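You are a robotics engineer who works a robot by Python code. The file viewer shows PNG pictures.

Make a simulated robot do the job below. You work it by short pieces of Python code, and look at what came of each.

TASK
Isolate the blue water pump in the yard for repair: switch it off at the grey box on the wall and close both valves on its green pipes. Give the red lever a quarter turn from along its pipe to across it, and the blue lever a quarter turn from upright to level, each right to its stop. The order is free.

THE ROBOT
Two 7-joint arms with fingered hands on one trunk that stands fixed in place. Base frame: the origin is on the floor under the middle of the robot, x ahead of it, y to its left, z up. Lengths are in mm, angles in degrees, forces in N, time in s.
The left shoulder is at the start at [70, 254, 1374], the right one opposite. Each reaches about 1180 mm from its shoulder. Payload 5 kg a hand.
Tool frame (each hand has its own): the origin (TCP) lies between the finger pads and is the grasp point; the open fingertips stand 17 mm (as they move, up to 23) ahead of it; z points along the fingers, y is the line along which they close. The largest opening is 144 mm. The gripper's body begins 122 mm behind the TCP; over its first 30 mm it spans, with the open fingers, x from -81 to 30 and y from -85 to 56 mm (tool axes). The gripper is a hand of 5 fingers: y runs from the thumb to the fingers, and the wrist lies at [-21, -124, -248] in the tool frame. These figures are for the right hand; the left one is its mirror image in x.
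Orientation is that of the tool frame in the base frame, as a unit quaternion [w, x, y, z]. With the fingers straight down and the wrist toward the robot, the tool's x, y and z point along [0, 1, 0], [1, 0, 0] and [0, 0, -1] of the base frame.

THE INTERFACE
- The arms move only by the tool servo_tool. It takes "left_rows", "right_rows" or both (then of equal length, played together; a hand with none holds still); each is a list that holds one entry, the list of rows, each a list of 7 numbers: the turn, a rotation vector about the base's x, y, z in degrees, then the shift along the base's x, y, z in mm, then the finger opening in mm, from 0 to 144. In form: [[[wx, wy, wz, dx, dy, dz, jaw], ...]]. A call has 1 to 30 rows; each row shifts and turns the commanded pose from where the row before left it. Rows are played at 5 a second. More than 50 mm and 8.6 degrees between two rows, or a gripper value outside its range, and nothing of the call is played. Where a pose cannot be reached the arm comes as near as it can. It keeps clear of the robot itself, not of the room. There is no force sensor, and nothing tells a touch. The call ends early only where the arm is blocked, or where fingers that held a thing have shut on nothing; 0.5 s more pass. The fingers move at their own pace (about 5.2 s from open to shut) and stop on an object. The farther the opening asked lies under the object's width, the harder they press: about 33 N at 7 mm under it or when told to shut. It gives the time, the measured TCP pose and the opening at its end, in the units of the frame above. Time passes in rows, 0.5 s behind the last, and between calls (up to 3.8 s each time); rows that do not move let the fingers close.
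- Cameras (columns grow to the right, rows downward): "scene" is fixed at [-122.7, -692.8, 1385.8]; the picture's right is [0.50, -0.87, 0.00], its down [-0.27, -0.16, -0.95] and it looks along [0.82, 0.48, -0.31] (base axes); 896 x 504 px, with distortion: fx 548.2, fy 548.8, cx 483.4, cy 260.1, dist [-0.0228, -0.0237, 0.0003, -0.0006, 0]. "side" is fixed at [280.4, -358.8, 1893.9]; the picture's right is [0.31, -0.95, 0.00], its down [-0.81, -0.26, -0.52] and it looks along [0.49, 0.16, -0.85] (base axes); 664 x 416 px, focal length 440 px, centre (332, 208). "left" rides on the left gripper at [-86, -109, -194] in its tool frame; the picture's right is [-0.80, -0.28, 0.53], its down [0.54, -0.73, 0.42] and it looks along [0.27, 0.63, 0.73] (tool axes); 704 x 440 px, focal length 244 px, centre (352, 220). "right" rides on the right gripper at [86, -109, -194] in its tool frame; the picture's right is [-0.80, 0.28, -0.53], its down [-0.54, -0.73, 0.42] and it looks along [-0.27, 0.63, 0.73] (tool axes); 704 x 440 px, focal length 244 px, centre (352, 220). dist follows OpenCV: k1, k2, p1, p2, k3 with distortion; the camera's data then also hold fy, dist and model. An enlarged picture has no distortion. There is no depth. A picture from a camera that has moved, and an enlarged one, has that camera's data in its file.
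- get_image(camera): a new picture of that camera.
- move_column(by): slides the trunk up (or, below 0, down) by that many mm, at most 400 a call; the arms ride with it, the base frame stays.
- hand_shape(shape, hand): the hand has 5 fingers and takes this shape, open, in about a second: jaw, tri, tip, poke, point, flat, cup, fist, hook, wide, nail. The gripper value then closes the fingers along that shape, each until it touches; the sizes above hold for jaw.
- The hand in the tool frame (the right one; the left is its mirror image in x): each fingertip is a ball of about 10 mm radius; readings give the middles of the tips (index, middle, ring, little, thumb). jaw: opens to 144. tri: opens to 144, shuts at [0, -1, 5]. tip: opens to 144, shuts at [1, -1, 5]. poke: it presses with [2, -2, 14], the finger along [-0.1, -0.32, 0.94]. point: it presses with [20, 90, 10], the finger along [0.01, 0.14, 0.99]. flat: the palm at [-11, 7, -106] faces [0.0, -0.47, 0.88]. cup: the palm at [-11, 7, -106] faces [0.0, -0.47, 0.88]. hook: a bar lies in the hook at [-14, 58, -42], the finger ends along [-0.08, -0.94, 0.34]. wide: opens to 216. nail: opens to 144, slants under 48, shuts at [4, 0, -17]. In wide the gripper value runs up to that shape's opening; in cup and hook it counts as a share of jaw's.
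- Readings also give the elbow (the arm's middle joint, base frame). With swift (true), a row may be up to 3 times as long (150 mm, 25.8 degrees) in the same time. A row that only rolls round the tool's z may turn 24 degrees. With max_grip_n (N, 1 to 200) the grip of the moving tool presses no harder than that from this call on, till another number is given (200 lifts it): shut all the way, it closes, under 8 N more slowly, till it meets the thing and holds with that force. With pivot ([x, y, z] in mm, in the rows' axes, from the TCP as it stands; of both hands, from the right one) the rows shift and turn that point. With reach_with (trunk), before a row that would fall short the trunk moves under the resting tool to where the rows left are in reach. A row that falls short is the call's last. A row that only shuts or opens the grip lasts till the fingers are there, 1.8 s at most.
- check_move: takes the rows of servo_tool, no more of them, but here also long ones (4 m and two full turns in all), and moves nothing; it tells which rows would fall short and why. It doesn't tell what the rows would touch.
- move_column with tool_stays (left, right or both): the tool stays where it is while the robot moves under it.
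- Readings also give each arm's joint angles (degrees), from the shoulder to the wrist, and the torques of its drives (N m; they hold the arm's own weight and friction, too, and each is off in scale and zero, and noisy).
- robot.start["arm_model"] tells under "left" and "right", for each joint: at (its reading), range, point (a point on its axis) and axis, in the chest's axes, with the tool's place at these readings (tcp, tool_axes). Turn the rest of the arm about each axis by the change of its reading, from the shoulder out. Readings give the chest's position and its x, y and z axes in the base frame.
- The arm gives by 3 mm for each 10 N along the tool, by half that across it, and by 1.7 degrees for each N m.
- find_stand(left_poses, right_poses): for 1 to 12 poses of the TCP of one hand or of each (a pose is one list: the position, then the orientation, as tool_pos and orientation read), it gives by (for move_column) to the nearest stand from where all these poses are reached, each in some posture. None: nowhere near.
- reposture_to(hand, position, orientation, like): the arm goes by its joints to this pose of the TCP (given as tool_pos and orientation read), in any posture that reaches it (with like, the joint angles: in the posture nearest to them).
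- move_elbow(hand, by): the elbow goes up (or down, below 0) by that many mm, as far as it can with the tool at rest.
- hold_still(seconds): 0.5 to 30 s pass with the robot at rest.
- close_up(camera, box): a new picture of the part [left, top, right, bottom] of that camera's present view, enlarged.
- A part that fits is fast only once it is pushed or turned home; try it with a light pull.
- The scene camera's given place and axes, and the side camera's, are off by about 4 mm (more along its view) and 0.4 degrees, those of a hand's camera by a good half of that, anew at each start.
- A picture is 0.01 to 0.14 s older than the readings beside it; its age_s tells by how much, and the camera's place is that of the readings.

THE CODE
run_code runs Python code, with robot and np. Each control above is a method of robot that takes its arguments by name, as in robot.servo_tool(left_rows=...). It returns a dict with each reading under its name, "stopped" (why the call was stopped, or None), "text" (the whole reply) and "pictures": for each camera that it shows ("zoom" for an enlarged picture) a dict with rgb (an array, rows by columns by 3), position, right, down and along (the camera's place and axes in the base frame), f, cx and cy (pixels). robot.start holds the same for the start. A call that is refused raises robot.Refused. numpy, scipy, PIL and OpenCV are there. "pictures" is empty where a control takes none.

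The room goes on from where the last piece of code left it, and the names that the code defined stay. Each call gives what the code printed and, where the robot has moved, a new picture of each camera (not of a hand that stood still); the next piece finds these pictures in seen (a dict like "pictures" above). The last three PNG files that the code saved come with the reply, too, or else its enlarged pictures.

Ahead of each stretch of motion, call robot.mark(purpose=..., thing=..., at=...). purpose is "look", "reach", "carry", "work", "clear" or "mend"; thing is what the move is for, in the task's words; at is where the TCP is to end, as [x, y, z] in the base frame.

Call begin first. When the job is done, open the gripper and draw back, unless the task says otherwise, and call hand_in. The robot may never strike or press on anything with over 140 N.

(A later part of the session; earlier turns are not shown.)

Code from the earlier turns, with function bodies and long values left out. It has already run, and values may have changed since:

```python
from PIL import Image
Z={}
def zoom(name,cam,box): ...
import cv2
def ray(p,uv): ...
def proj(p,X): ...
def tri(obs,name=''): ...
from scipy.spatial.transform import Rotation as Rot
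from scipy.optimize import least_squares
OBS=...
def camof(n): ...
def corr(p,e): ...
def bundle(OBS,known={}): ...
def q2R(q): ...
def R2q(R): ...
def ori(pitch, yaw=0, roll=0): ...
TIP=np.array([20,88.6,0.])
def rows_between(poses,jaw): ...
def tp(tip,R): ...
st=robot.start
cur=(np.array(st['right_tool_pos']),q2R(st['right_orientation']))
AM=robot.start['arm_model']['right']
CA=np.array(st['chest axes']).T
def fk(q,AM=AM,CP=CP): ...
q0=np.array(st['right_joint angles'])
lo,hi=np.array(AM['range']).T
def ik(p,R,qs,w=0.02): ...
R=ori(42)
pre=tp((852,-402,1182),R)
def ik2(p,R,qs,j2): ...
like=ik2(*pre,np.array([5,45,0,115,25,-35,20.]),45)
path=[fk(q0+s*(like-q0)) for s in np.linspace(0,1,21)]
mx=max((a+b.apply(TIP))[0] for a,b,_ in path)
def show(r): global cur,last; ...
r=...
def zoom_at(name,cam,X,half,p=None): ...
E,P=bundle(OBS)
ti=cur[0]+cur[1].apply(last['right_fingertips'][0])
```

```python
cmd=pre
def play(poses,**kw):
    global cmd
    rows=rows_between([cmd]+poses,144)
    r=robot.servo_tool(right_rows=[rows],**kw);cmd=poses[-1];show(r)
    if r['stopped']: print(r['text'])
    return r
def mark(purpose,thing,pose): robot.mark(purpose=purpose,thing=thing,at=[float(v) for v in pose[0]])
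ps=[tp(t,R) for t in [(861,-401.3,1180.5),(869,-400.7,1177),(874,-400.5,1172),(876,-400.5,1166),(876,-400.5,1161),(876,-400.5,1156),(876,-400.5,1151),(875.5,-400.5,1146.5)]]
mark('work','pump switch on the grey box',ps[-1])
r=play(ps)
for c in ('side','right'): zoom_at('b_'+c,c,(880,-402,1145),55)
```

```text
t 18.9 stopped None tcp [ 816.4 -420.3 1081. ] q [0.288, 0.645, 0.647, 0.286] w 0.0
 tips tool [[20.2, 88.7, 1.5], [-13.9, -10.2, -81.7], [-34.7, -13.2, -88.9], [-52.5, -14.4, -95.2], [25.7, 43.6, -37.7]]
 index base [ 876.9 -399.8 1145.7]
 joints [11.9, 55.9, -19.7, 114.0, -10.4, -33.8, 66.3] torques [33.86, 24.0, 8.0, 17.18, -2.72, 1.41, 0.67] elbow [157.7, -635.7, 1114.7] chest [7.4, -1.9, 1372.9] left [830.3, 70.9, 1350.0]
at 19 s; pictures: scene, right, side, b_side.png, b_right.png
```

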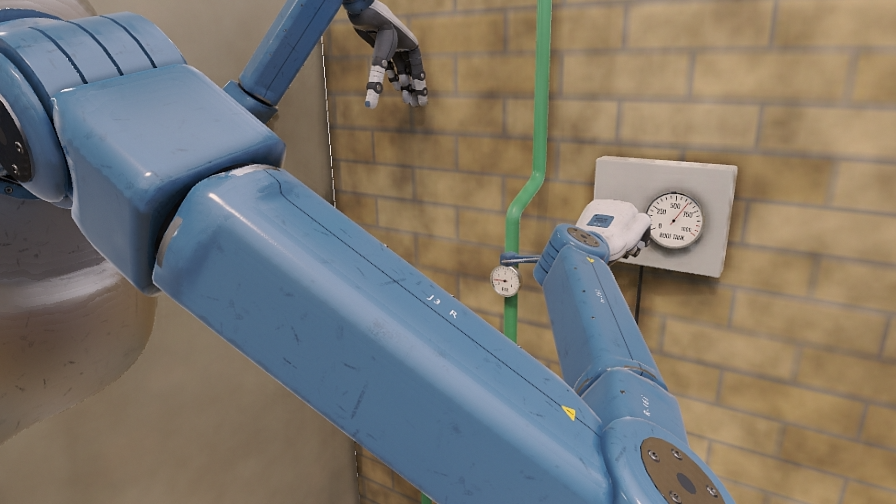

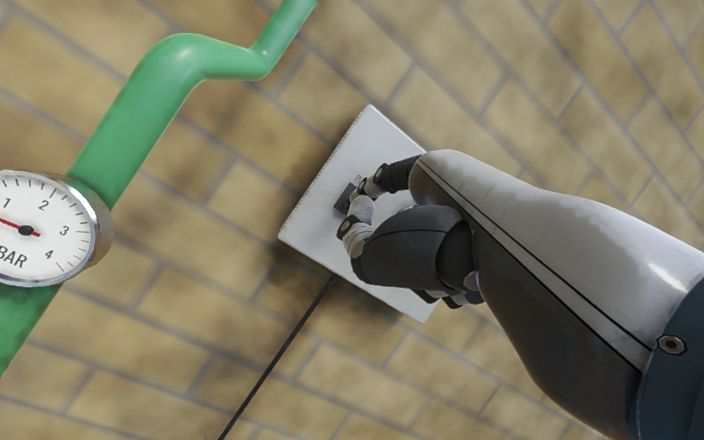

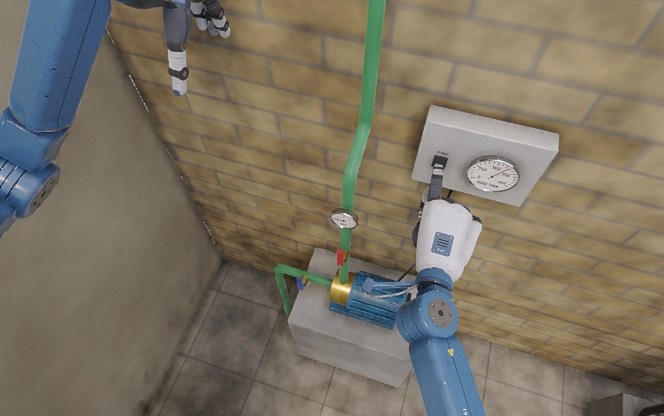

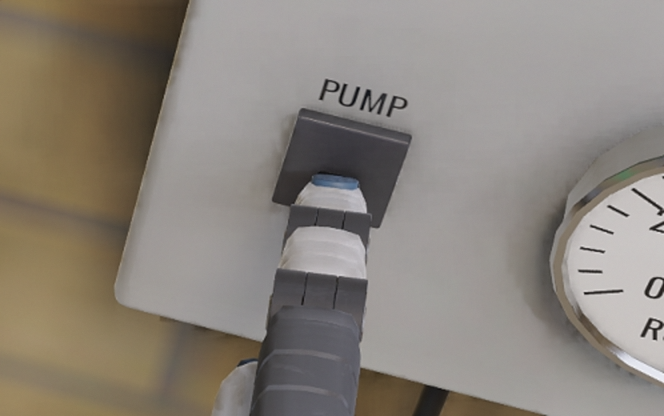

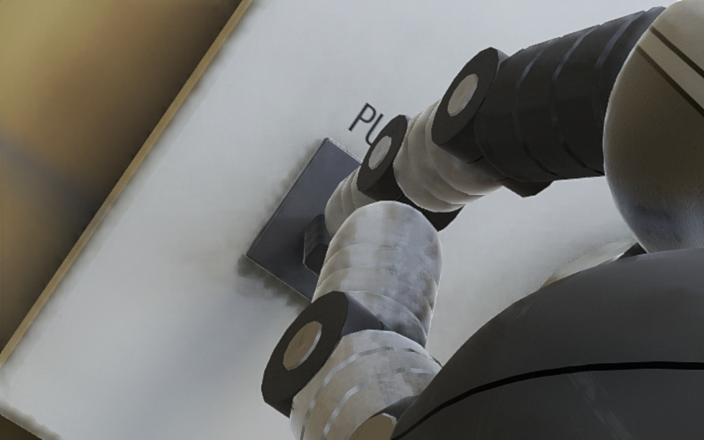

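```python
from math import comb
def bez(ctrl,n):
    C=np.array(ctrl,float);k=len(C)-1
    u=np.linspace(0,1,400);B=sum(comb(k,i)*np.outer(u**i*(1-u)**(k-i),C[i]) for i in range(k+1))
    L=np.r_[0,np.cumsum(np.linalg.norm(np.diff(B,axis=0),axis=1))]
    s=np.linspace(0,1,n+1)[1:];s=(0.75*(1-np.cos(np.pi*s))/2+0.25*s)*L[-1]
    return np.array([np.interp(s,L,B[:,j]) for j in range(3)]).T
pts=bez([(875.5,-400.5,1146.5),(760,-400,1160),(660,-290,1000),(665,-200,910),(722,-200,889)],16)
print(pts)
ps=[tp(t,R) for t in pts]
def arc_tip(piv,a,r,off,x,sgn=1):  # a: lever angle from upright, sgn +1 = clockwise seen from the robot
    a=np.radians(a);u=np.array([-sgn*np.sin(a),np.cos(a)]);n=np.array([sgn*np.cos(a),np.sin(a)])
    return np.r_[x,np.array(piv)+r*u+off*n]
later=[tp(arc_tip((-232,823),a,60,19,748),R) for a in (0,30,60,90)]
c=robot.check_move(right_rows=[rows_between([cmd]+ps+later,144)]);print(c['text'])
if 'would fall short: row' not in c['text']:
    mark('reach','red lever',ps[-1])
    r=play(ps)
    for c in ('scene','side','right'): zoom_at('c_'+c,c,(742,-225,862),65)
```

```text
[[ 865.7 -400.2 1147.2]
 [ 849.8 -398.4 1146.4]
 [ 829.1 -393.8 1142. ]
 [ 805.4 -385.5 1132.4]
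 [ 781.  -373.2 1117.2]
 [ 757.5 -357.2 1097.1]
 [ 736.2 -338.5 1073.2]
 [ 717.9 -317.6 1046.7]
 [ 703.2 -295.6 1018.9]
 [ 692.8 -273.4  991. ]
 [ 687.2 -252.1  964.2]
 [ 686.7 -232.7  939.6]
 [ 691.6 -216.7  918.6]
 [ 701.4 -205.8  902.7]
 [ 713.1 -200.9  893.2]
 [ 722.  -200.   889. ]]
every row is in reach
right fingertips at the last pose, as now bent (base frame): [[748.0, -292.0, 842.0], [621.0, -325.0, 824.0], [614.0, -347.0, 826.0], [609.0, -365.0, 829.0], [689.0, -287.0, 834.0]]
t 24.3 stopped None tcp [ 663.2 -221.   821.9] q [0.288, 0.646, 0.646, 0.286] w 136.1
 tips tool [[19.7, 89.2, 0.4], [-13.9, -10.2, -81.7], [-34.7, -13.2, -88.9], [-52.5, -14.4, -95.2], [25.7, 43.6, -37.7]]
 index base [ 723.3 -201.2  887.8]
 joints [-14.8, 19.3, -17.5, 110.2, -64.5, -22.9, 78.6] torques [15.88, 1.45, -0.9, 27.29, -2.19, 0.39, 0.67] elbow [-13.0, -396.0, 934.5] chest [6.5, -1.6, 1373.1] left [829.6, 72.0, 1350.9]
at 24 s; pictures: scene, right, side, c_scene.png, c_side.png, c_right.png
```

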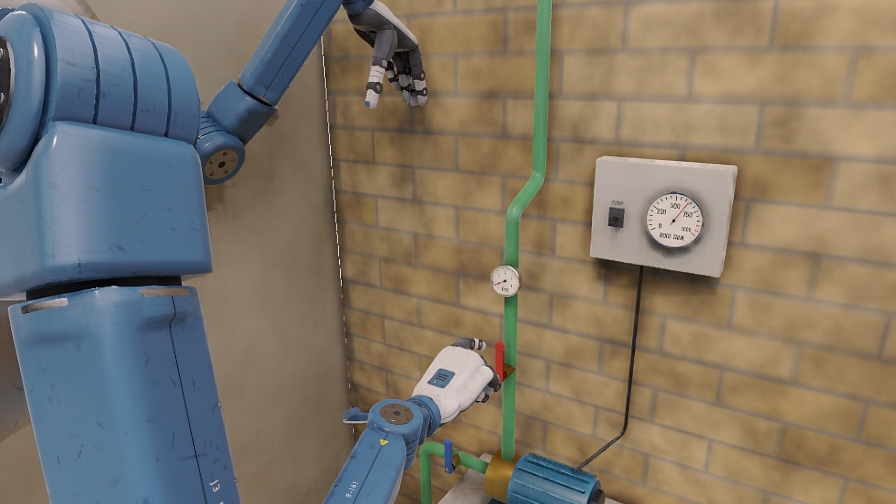

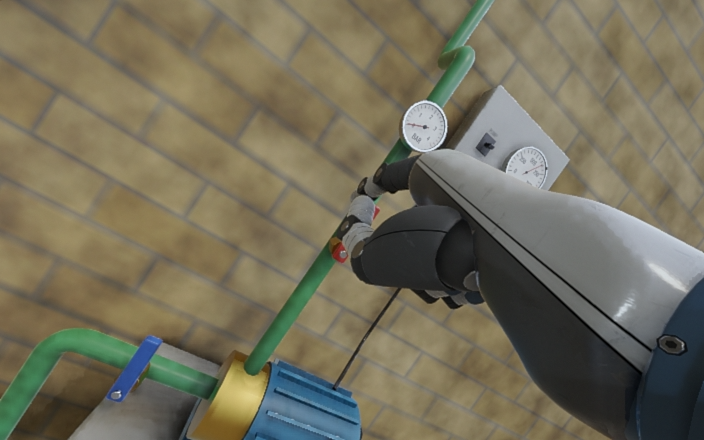

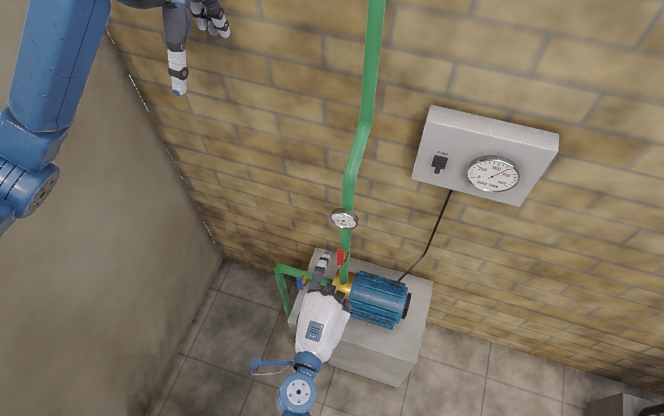

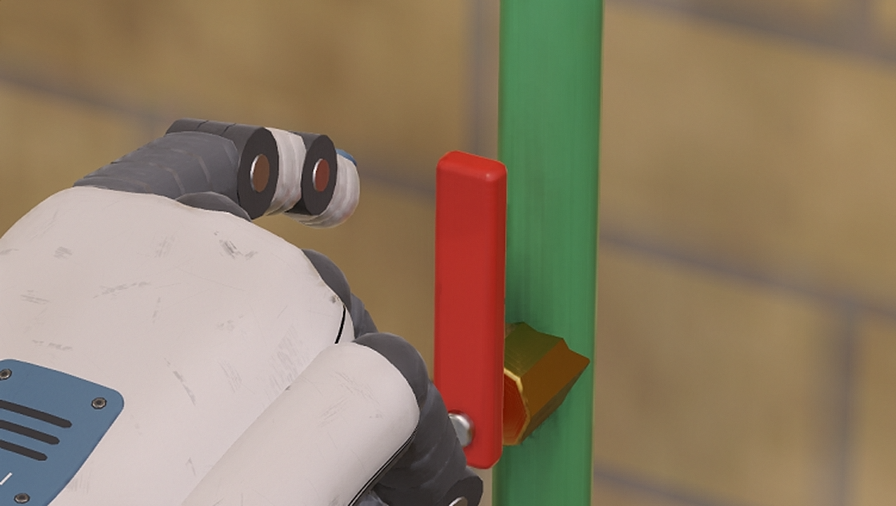

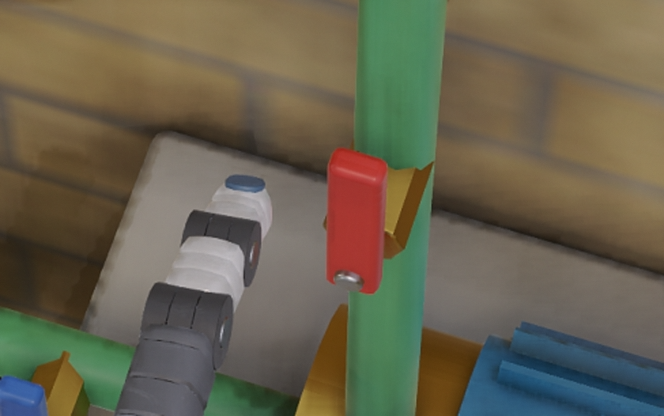

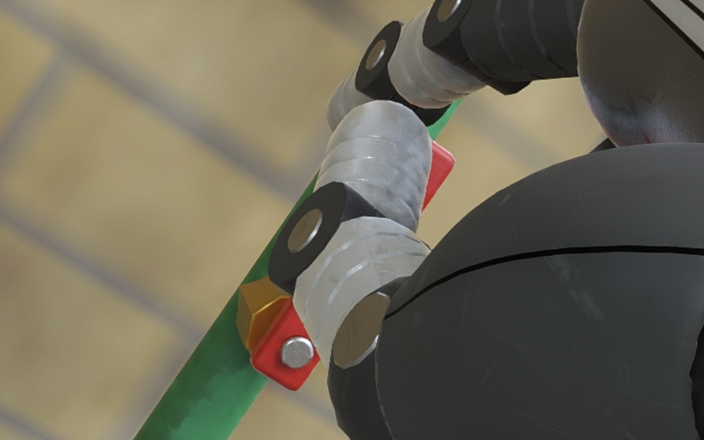

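```python
ti=cur[0]+cur[1].apply(last['right_fingertips'][0])
OBS['rb'].append(('c_right',(298,353)))
OBS['f1']=[('c_scene',(326,193)),('c_side',(241,211))]
KN={'f1':(ti,1.5)}
E,P=bundle(OBS,KN)
zoom_at('d_right','right',(742,-104,580),60)
zoom_at('d_scene','scene',(890,-402,1141),45);
```

```text
cost 5.4
scene [0.06, -1.29, -4.29, 0.26, 0.07, -0.41]
side [0.12, -1.18, 1.77, -0.06, 0.01, -0.11]
right [-0.71, -0.72, -1.45, 0.22, -0.17, 0.07]
left [0.27, 0.96, -0.45, 0.1, 0.01, 0.07]
rb [ 739.1 -231.7  820.4] [1.3 1.3 1.3]
rt [ 746.4 -231.5  894.2] [1.3 1.3 1.4]
bb [ 738.9 -102.8  540.9] [1.8 1.7 2.5]
bt [ 746.4 -102.9  614.7] [1.7 1.6 2.2]
p1 [ 896.3 -386.1 1159.7] [1.2 1.4 1.4]
p2 [ 895.9 -415.6 1160.1] [1.4 1.4 1.5]
p3 [ 895.5 -386.3 1122.7] [1.3 1.4 1.4]
p4 [ 895.5 -415.6 1122.8] [1.2 1.4 1.4]
tt [ 872.8 -400.8 1150. ] [1.2 1.4 1.4]
f1 [ 723.  -201.6  888. ] [1.2 1.2 1.2]
at 24 s; pictures: d_right.png, d_scene.png
```

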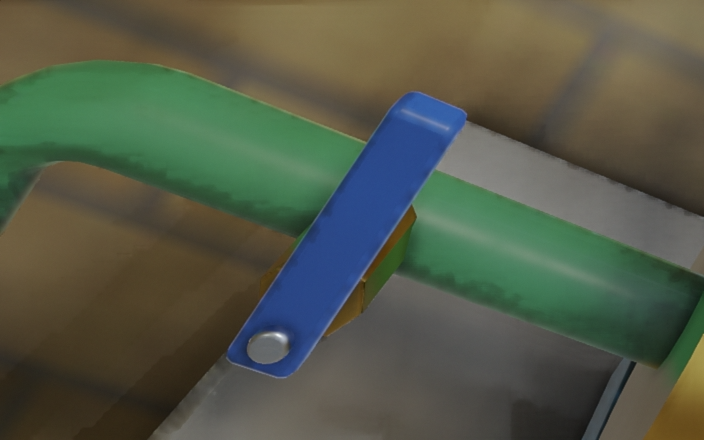

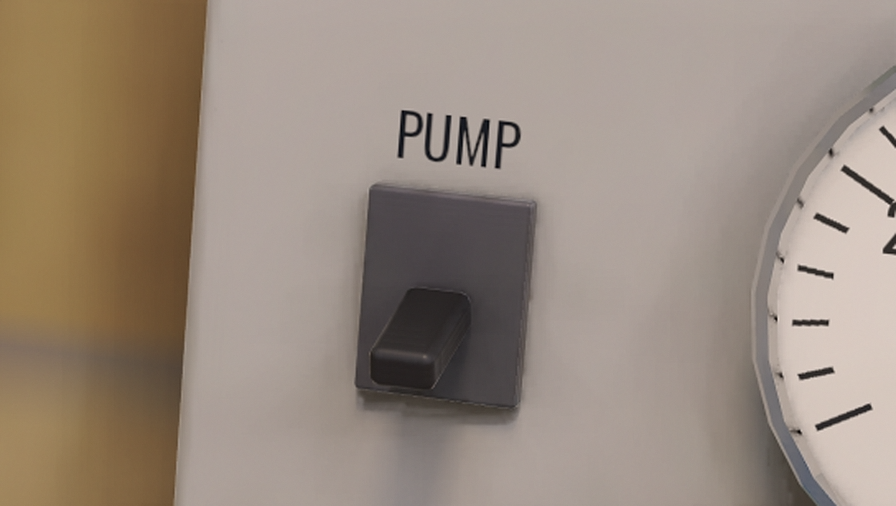

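```python
OBS['bb'].append(('d_right',(268,348)));OBS['bt'].append(('d_right',(431,111)))
E,P=bundle(OBS,KN)
RP=np.array([-231.6,820.5])
pts=[(732,-200.5,886.5),(742,-202,884),(748,-205.5,882),(749.5,-210,881),(749.5,-213.5,881),(749.5,-216.5,881.5),(749.5,-219,882)]
ps=[tp(t,R) for t in pts]
mark('work','red lever',ps[-1])
r=play(ps)
for c in ('scene','side','right'): zoom_at('e_'+c,c,(742,-232,862),65)
```

```text
cost 6.8
scene [0.61, -2.43, -5.2, 0.17, 0.01, -0.38]
side [0.92, -1.2, 1.85, -0.09, -0.06, -0.07]
right [-0.66, -0.01, -0.27, 0.28, -0.27, 0.04]
left [0.05, 0.99, -0.91, 0.08, -0.03, 0.14]
rb [ 738.7 -231.2  819.6] [1.3 1.3 1.2]
rt [ 746.1 -231.   893.3] [1.3 1.3 1.2]
bb [ 738.5 -101.6  539. ] [1.8 1.5 1.8]
bt [ 746.1 -101.6  612.7] [1.7 1.4 1.6]
p1 [ 895.9 -385.9 1159.1] [1.2 1.4 1.3]
p2 [ 895.4 -415.4 1159.6] [1.3 1.4 1.5]
p3 [ 895.  -386.1 1122.2] [1.2 1.4 1.3]
p4 [ 895.1 -415.4 1122.3] [1.2 1.4 1.3]
tt [ 872.3 -400.6 1149.5] [1.1 1.3 1.3]
f1 [ 722.5 -201.2  887.5] [1.2 1.2 1.1]
t 26.1 stopped None tcp [ 690.9 -238.3  815.6] q [0.288, 0.644, 0.648, 0.286] w 0.0
 tips tool [[19.7, 89.2, 0.4], [-13.9, -10.2, -81.7], [-34.7, -13.2, -88.9], [-52.5, -14.4, -95.2], [25.7, 43.6, -37.7]]
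 index base [ 750.9 -218.   881.4]
 joints [-11.7, 20.3, -16.8, 106.7, -63.6, -21.2, 79.8] torques [19.13, 5.14, -0.15, 25.99, -1.89, -0.78, 0.66] elbow [12.5, -407.7, 935.3] chest [6.7, -0.5, 1374.3] left [829.5, 71.9, 1350.9]
at 26 s; pictures: scene, right, side, e_scene.png, e_side.png, e_right.png
```

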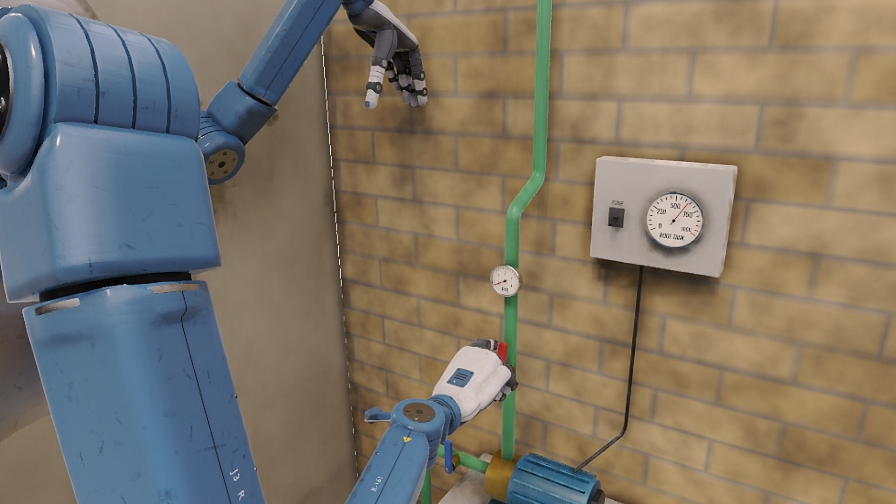

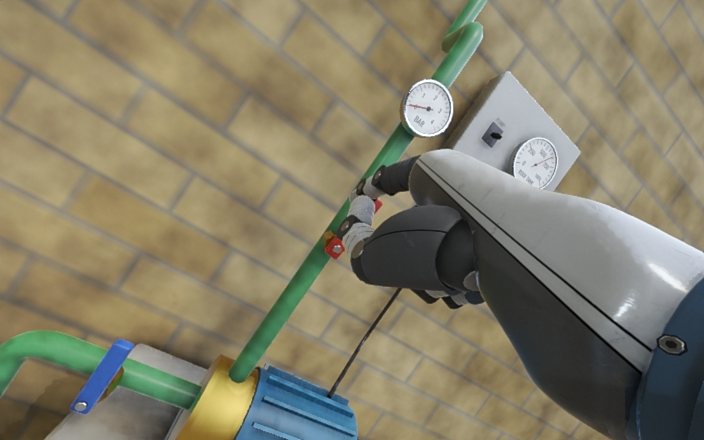

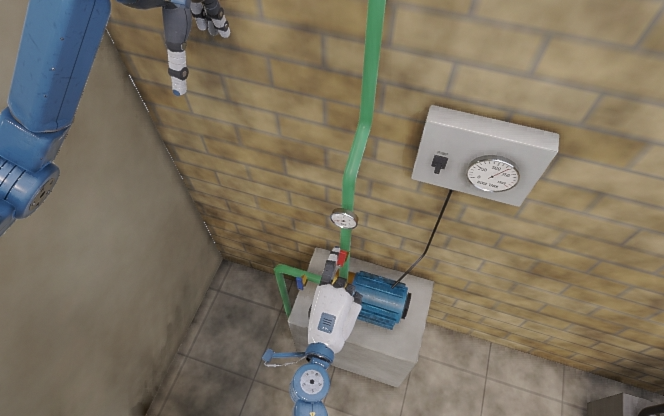

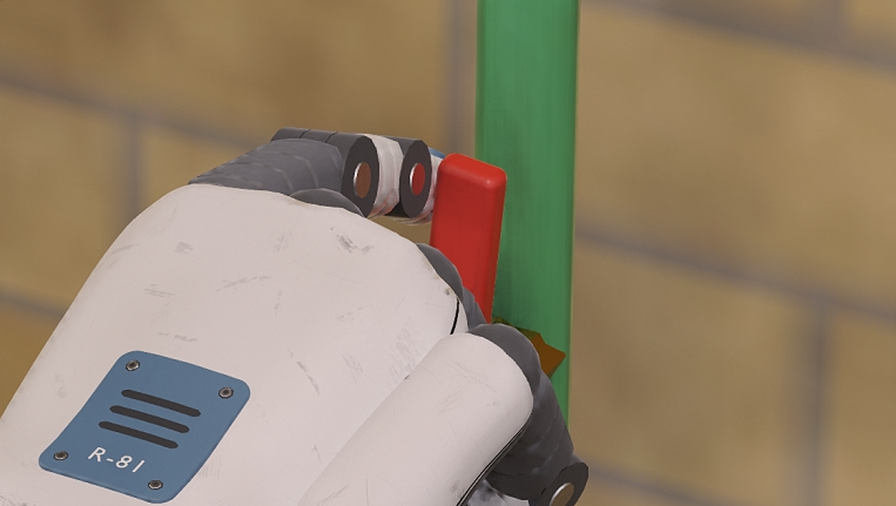

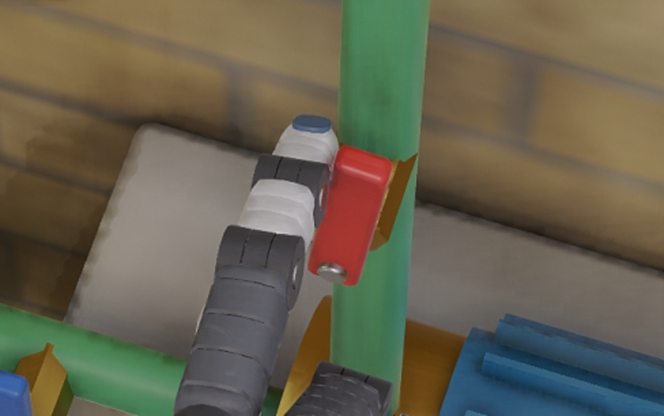

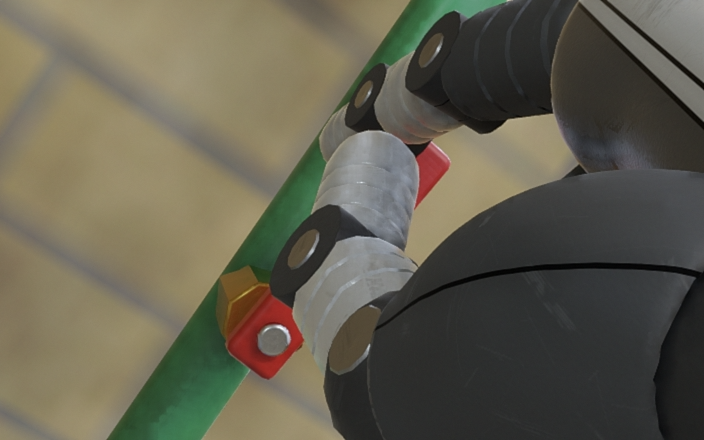

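```python
RP=np.array([-231.2,819.8])
angs=[10,17,25,33,41,49,57,65,72,78,83,87,90,91.5]
ps=[tp(arc_tip(RP,a,np.interp(a,[5,35],[60,57]),18.5,np.interp(a,[5,40],[749.5,747.5])),R) for a in angs]
mark('work','red lever',ps[-1])
r=play(ps)
for c in ('scene','side','right'): zoom_at('f_'+c,c,(742,-265,826),55)
```

```text
t 29.4 stopped None tcp [ 687.8 -307.6  771.3] q [0.288, 0.646, 0.645, 0.287] w 136.3
 tips tool [[19.7, 89.2, 0.4], [-13.9, -10.2, -81.7], [-34.7, -13.2, -88.9], [-52.5, -14.4, -95.2], [25.7, 43.6, -37.7]]
 index base [ 747.8 -288.   837.3]
 joints [-14.2, 15.2, -4.8, 99.8, -85.6, -7.2, 99.8] torques [14.52, 5.55, -0.81, 25.51, -0.97, -1.69, 0.57] elbow [-6.1, -374.2, 925.9] chest [6.1, -1.4, 1372.2] left [829.7, 71.7, 1350.7]
at 29 s; pictures: scene, right, side, f_scene.png, f_side.png, f_right.png
```

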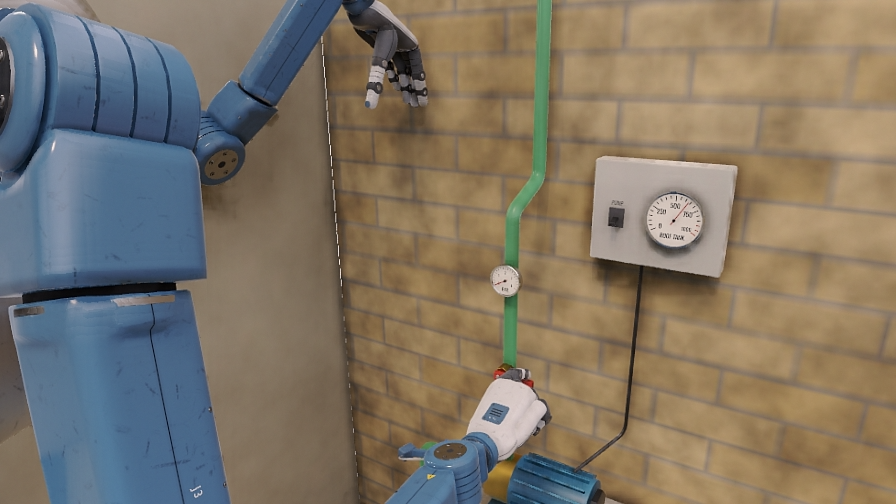

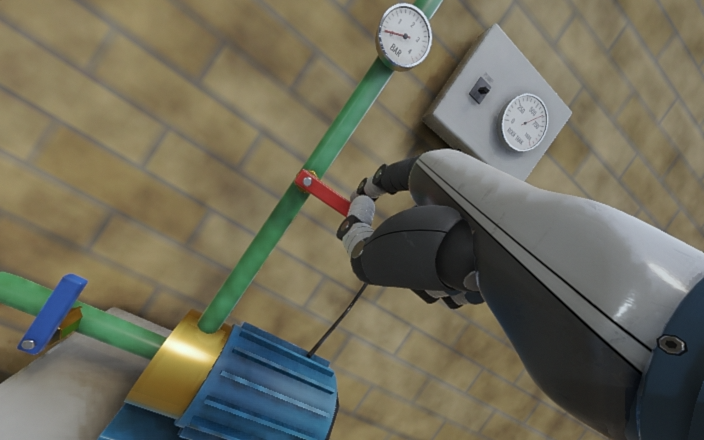

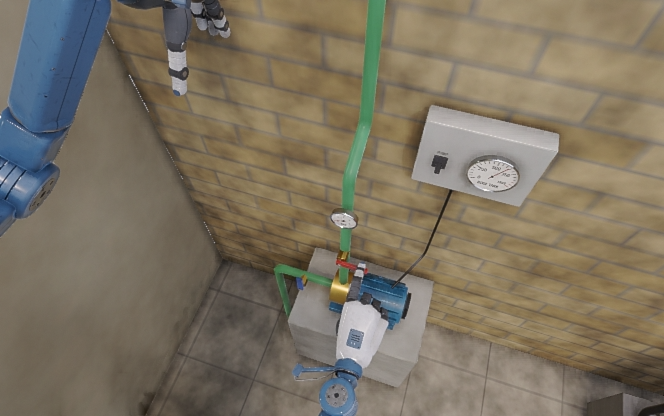

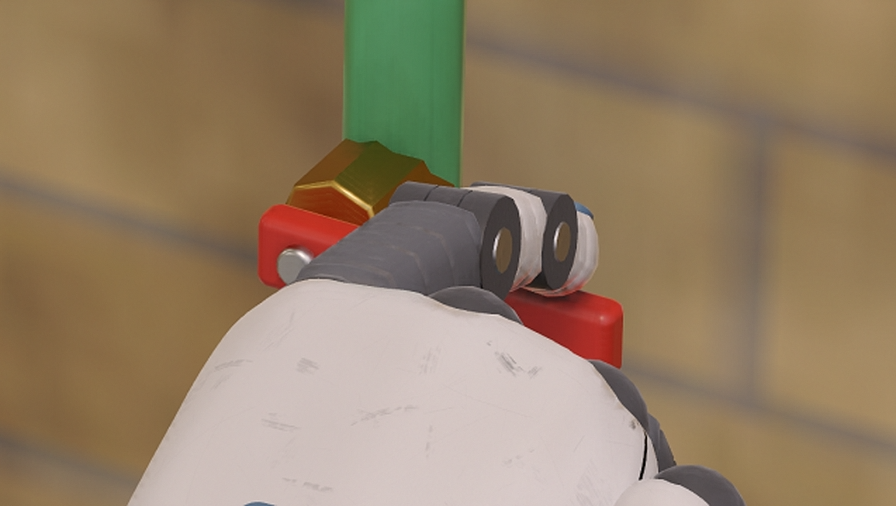

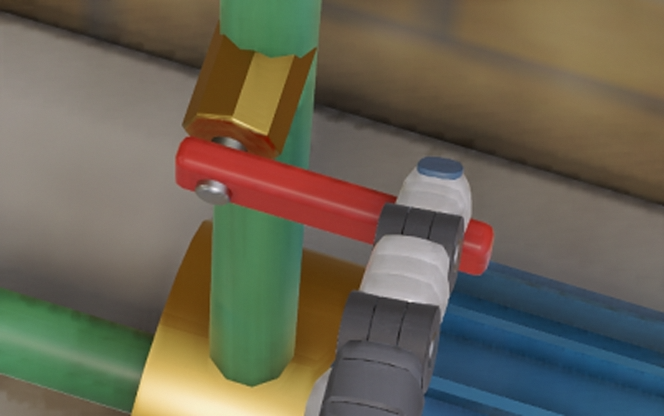

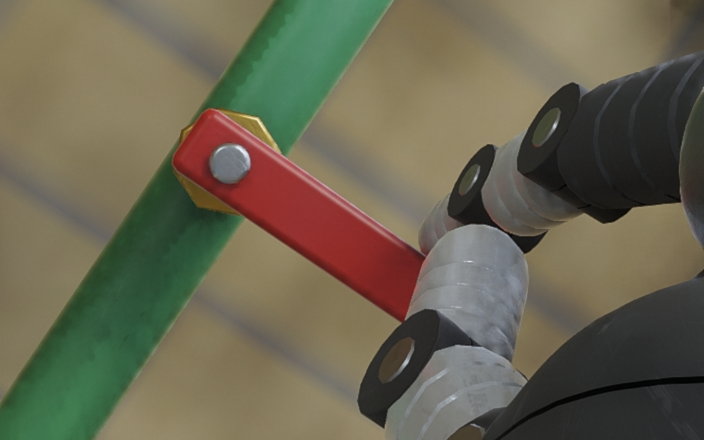

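```python
def onx(n,uv,x):
    o,d=ray(corr(Z[n],E[camof(n)]),uv);return o+d*(x-o[0])/d[0]
def rect(n,piv,x,s=8):
    q=corr(Z[n],E[camof(n)])
    ys=piv[0]+25-np.arange(115*s)/s;zs=piv[1]+30-np.arange(60*s)/s
    Y,Zz=np.meshgrid(ys,zs);V=np.stack([np.full_like(Y,x),Y,Zz],-1)-q['position']
    w=V@q['along'];u=q['cx']+q['f']*(V@q['right'])/w;v=q['cy']+q['f']*(V@q['down'])/w
    return cv2.remap(q['rgb'],u.astype('f4'),v.astype('f4'),cv2.INTER_LINEAR)
def lever_angle(n,piv,col,rng=(22,48),s=8):
    im=rect(n,piv,742).astype(float);r_,g,b=im[...,0],im[...,1],im[...,2]
    m=((r_>1.8*g)&(r_>1.8*b)&(g<1.5*b)) if col=='red' else ((b>1.4*g)&(b>1.7*r_))
    xs=[];T=[];B=[]
    for c in range((25+rng[0])*s,(25+rng[1])*s):
        k=np.nonzero(m[:,c])[0]
        if len(k)>40: xs.append(c);T.append(k[0]);B.append(k[-1])
    print(n,'angle top/bottom edge',[round(90+np.degrees(np.arctan(np.polyfit(xs,e,1)[0])),1) for e in (T,B)],'edge z',round(30-np.mean(T)/s,1),round(30-np.mean(B)/s,1))
    return im.astype('u1')
ims=[lever_angle(n,RP,'red',(18,44)) for n in ('f_right','f_side')]
Image.fromarray(np.vstack(ims)).save('rect.png')
a=onx('f_scene',(279,204),751);b=onx('f_scene',(616,300),751);print(a,b,90+np.degrees(np.arctan2(a[2]-b[2],a[1]-b[1])))
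```

```text
f_right angle top/bottom edge [np.float64(86.6), np.float64(90.0)] edge z 8.1 -8.0
f_side angle top/bottom edge [np.float64(89.6), np.float64(90.4)] edge z 25.3 -9.4
[ 751.  -220.3  826.6] [ 751.  -303.2  827.3] 89.51843508696274
at 29 s; pictures: rect.png
```

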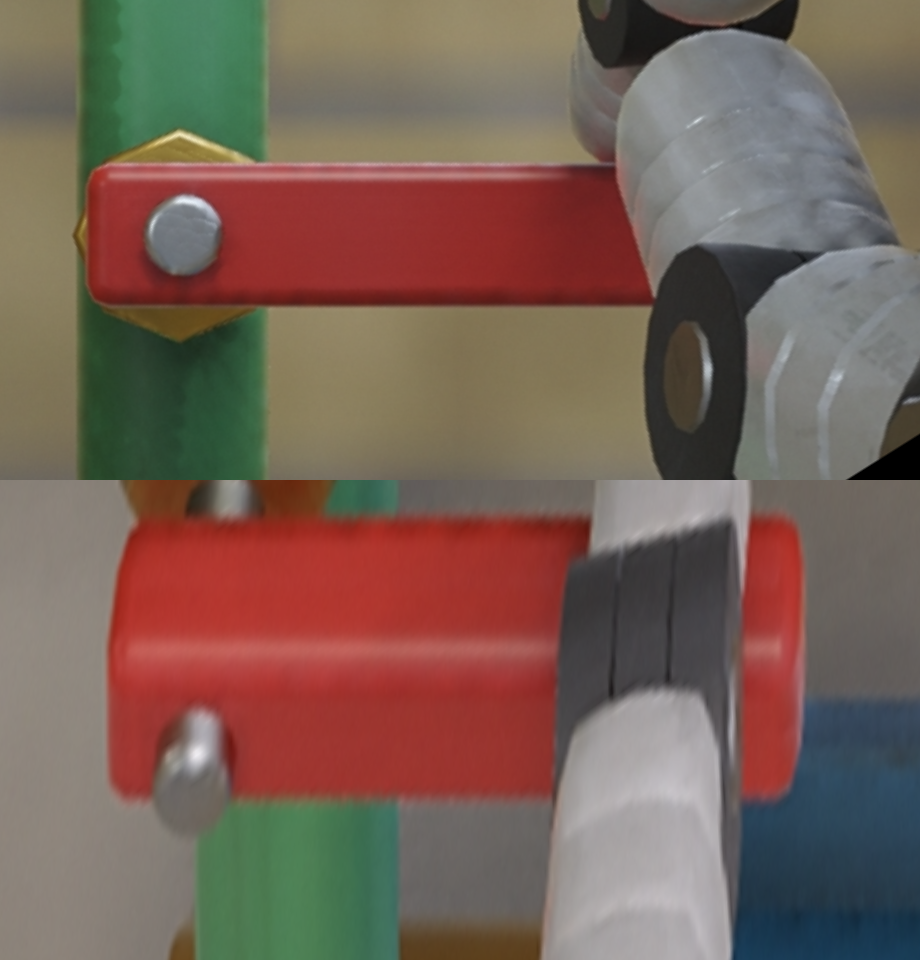

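```python
ps=[tp(arc_tip(RP,93.5,57,18.5,747.5),R)]
mark('work','red lever',ps[-1])
r=play(ps)
for c in ('side','right'): zoom_at('g_'+c,c,(742,-265,826),55)
ims=[lever_angle(n,RP,'red',(18,44)) for n in ('g_right','g_side')]
Image.fromarray(np.vstack(ims)).save('rect.png')
```

```text
t 29.9 stopped None tcp [ 688.3 -308.7  770. ] q [0.288, 0.645, 0.647, 0.288] w 0.0
 tips tool [[20.9, 90.3, -0.4], [-13.9, -10.2, -81.7], [-34.7, -13.2, -88.9], [-52.5, -14.4, -95.2], [25.7, 43.6, -37.7]]
 index base [ 748.3 -287.6  837.4]
 joints [-14.0, 16.9, -6.3, 99.5, -87.8, -8.9, 103.3] torques [15.53, 5.99, -0.72, 24.12, -1.21, -2.22, 0.63] elbow [-4.7, -384.1, 927.3] chest [5.8, -1.4, 1372.7] left [829.4, 71.6, 1351.1]
g_right angle top/bottom edge [np.float64(88.4), np.float64(89.8)] edge z 7.5 -8.5
g_side angle top/bottom edge [np.float64(89.6), np.float64(90.7)] edge z 25.2 -9.5
at 30 s; pictures: scene, right, side, g_side.png, g_right.png, rect.png
```

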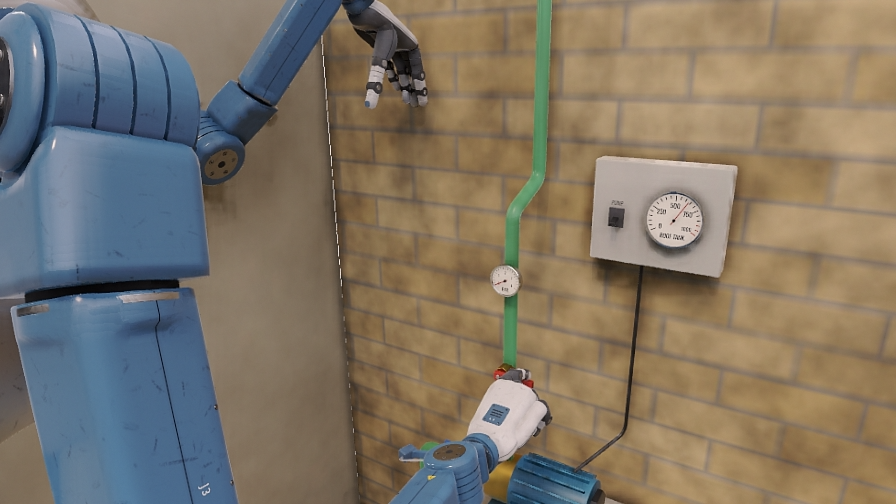

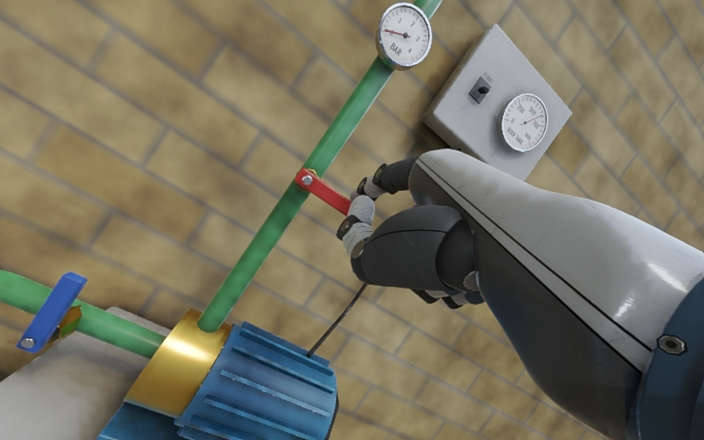

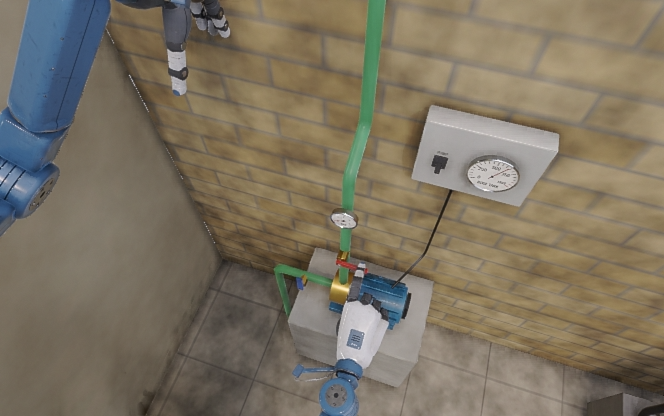

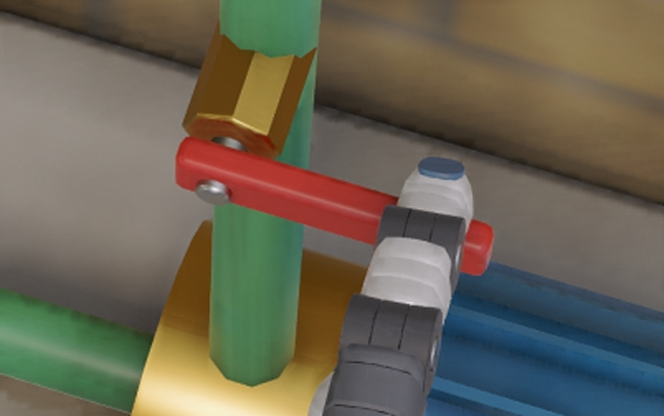

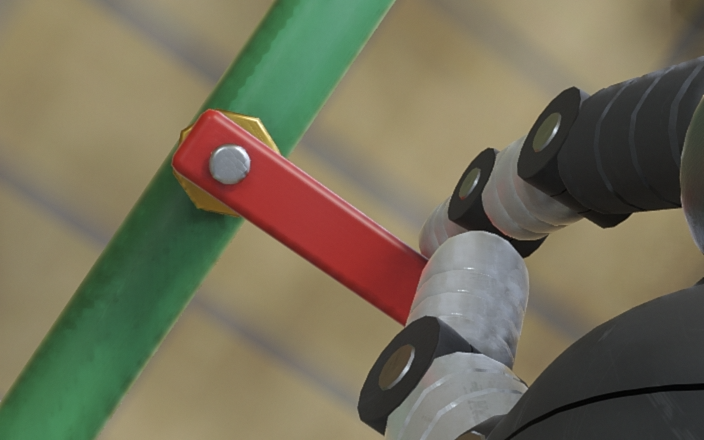

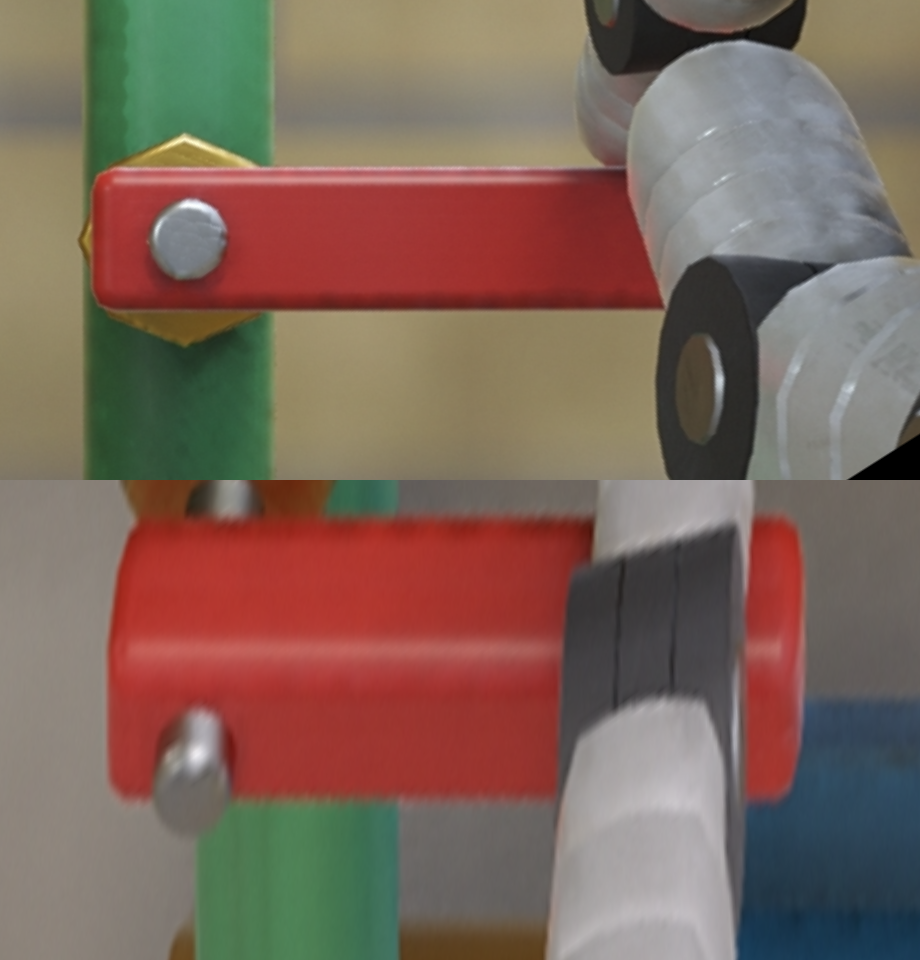

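```python
BP=np.array([-101.6,539.0])
t0=cmd[0]+R.apply(TIP)
pts=bez([t0,(700,-288,885),(640,-170,760),(655,-68,640),(730,BP[0]+31,BP[1]+66)],15)
print(pts)
tail=[(740,BP[0]+30,BP[1]+63),(747,BP[0]+26,BP[1]+61),(749,BP[0]+21.5,BP[1]+60),(749,BP[0]+18,BP[1]+60),(749,BP[0]+15,BP[1]+60.5),(749,BP[0]+12.5,BP[1]+61)]
for pitch in (42,50):
    Rb=ori(pitch)
    ps=[tp(t,ori(42+(pitch-42)*(i+1)/len(pts))) for i,t in enumerate(pts)]+[tp(t,Rb) for t in tail]
    later=[tp(arc_tip(BP,a,57,18.5,748),Rb) for a in (20,40,60,80,93.5)]+[tp((700,-165,600),Rb),tp((600,-220,760),Rb)]
    c=robot.check_move(right_rows=[rows_between([cmd]+ps+later,144)]);print(pitch,c['text'])
```

```text
[[ 740.2 -288.1  840.9]
 [ 726.8 -281.4  845.1]
 [ 711.5 -267.3  840.2]
 [ 697.9 -248.4  827.1]
 [ 686.5 -226.7  808.4]
 [ 677.7 -203.   785.5]
 [ 671.6 -178.4  759.7]
 [ 668.9 -154.   732.4]
 [ 669.7 -130.8  704.8]
 [ 674.5 -110.1  678.2]
 [ 683.1  -92.9  654. ]
 [ 695.2  -80.5  633.7]
 [ 709.   -73.4  618.7]
 [ 721.5  -70.8  609.5]
 [ 730.   -70.6  605. ]]
42 every row is in reach
right fingertips at the last pose, as now bent (base frame): [[601.0, -220.0, 761.0], [473.0, -253.0, 742.0], [466.0, -275.0, 744.0], [461.0, -293.0, 747.0], [541.0, -215.0, 752.0]]
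50 every row is in reach
right fingertips at the last pose, as now bent (base frame): [[601.0, -220.0, 761.0], [472.0, -253.0, 760.0], [465.0, -275.0, 763.0], [460.0, -293.0, 767.0], [540.0, -215.0, 760.0]]
at 30 s; pictures: scene, side
```

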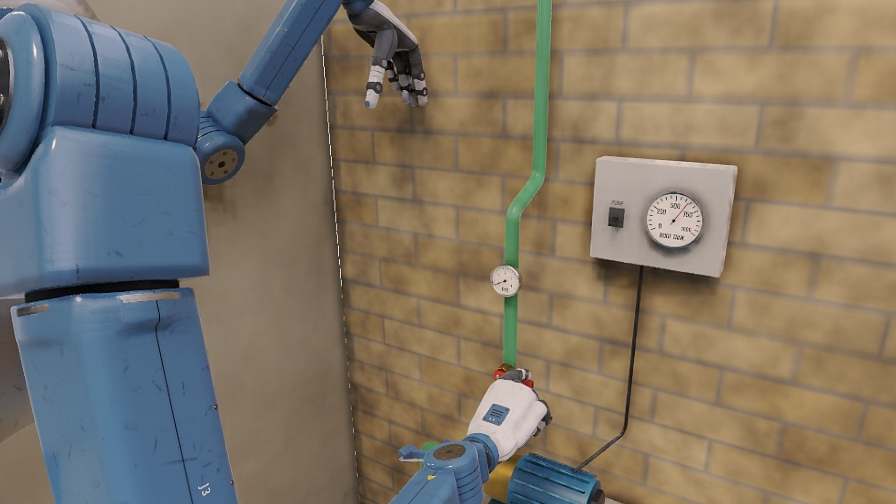

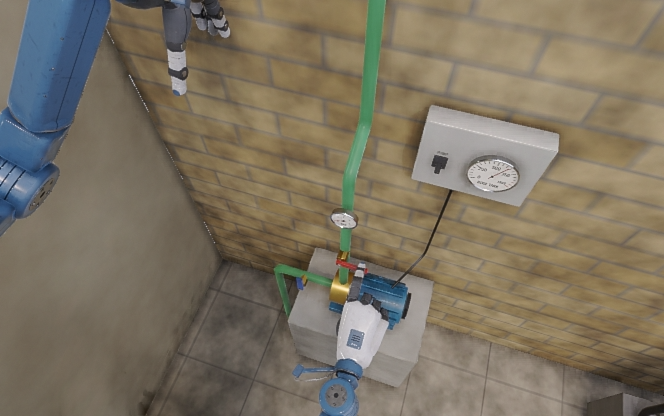

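```python
ps=[tp(t,R) for t in list(pts)+tail[:2]]
mark('reach','blue lever',ps[-1])
r=play(ps)
ti=cur[0]+cur[1].apply(last['right_fingertips'][0])
if not r['stopped'] and np.linalg.norm(ti-np.array(tail[1]))<4:
    ps=[tp(t,R) for t in tail[2:]]
    mark('work','blue lever',ps[-1])
    r=play(ps)
for c in ('scene','side','right'): zoom_at('h_'+c,c,(742,-102,578),65)
```

```text
t 33.8 stopped None tcp [686.6 -96.2 533.6] q [0.287, 0.646, 0.647, 0.286] w 136.3
 tips tool [[20.6, 89.3, -0.1], [-13.9, -10.2, -81.7], [-34.7, -13.2, -88.9], [-52.5, -14.4, -95.2], [25.7, 43.6, -37.7]]
 index base [746.5 -75.4 599.8]
 joints [6.7, 5.8, -40.3, 48.4, -120.0, -45.5, 144.5] torques [26.23, -9.08, -3.25, 21.25, -2.21, -4.72, 0.58] elbow [147.5, -281.3, 912.0] chest [7.5, -0.6, 1374.2] left [829.7, 71.7, 1349.8]
t 34.9 stopped None tcp [ 688.9 -108.4  533.5] q [0.287, 0.645, 0.649, 0.285] w 0.1
 tips tool [[21.0, 89.2, 0.1], [-13.9, -10.2, -81.7], [-34.7, -13.2, -88.9], [-52.5, -14.4, -95.2], [25.7, 43.6, -37.7]]
 index base [748.9 -86.8 599.3]
 joints [6.8, 6.9, -40.4, 48.8, -119.8, -45.0, 144.9] torques [28.19, -6.63, -2.53, 20.12, -1.95, -5.63, 0.74] elbow [151.9, -287.4, 912.8] chest [7.3, -0.6, 1374.2] left [829.6, 71.8, 1349.9]
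at 35 s; pictures: scene, right, side, h_scene.png, h_side.png, h_right.png
```

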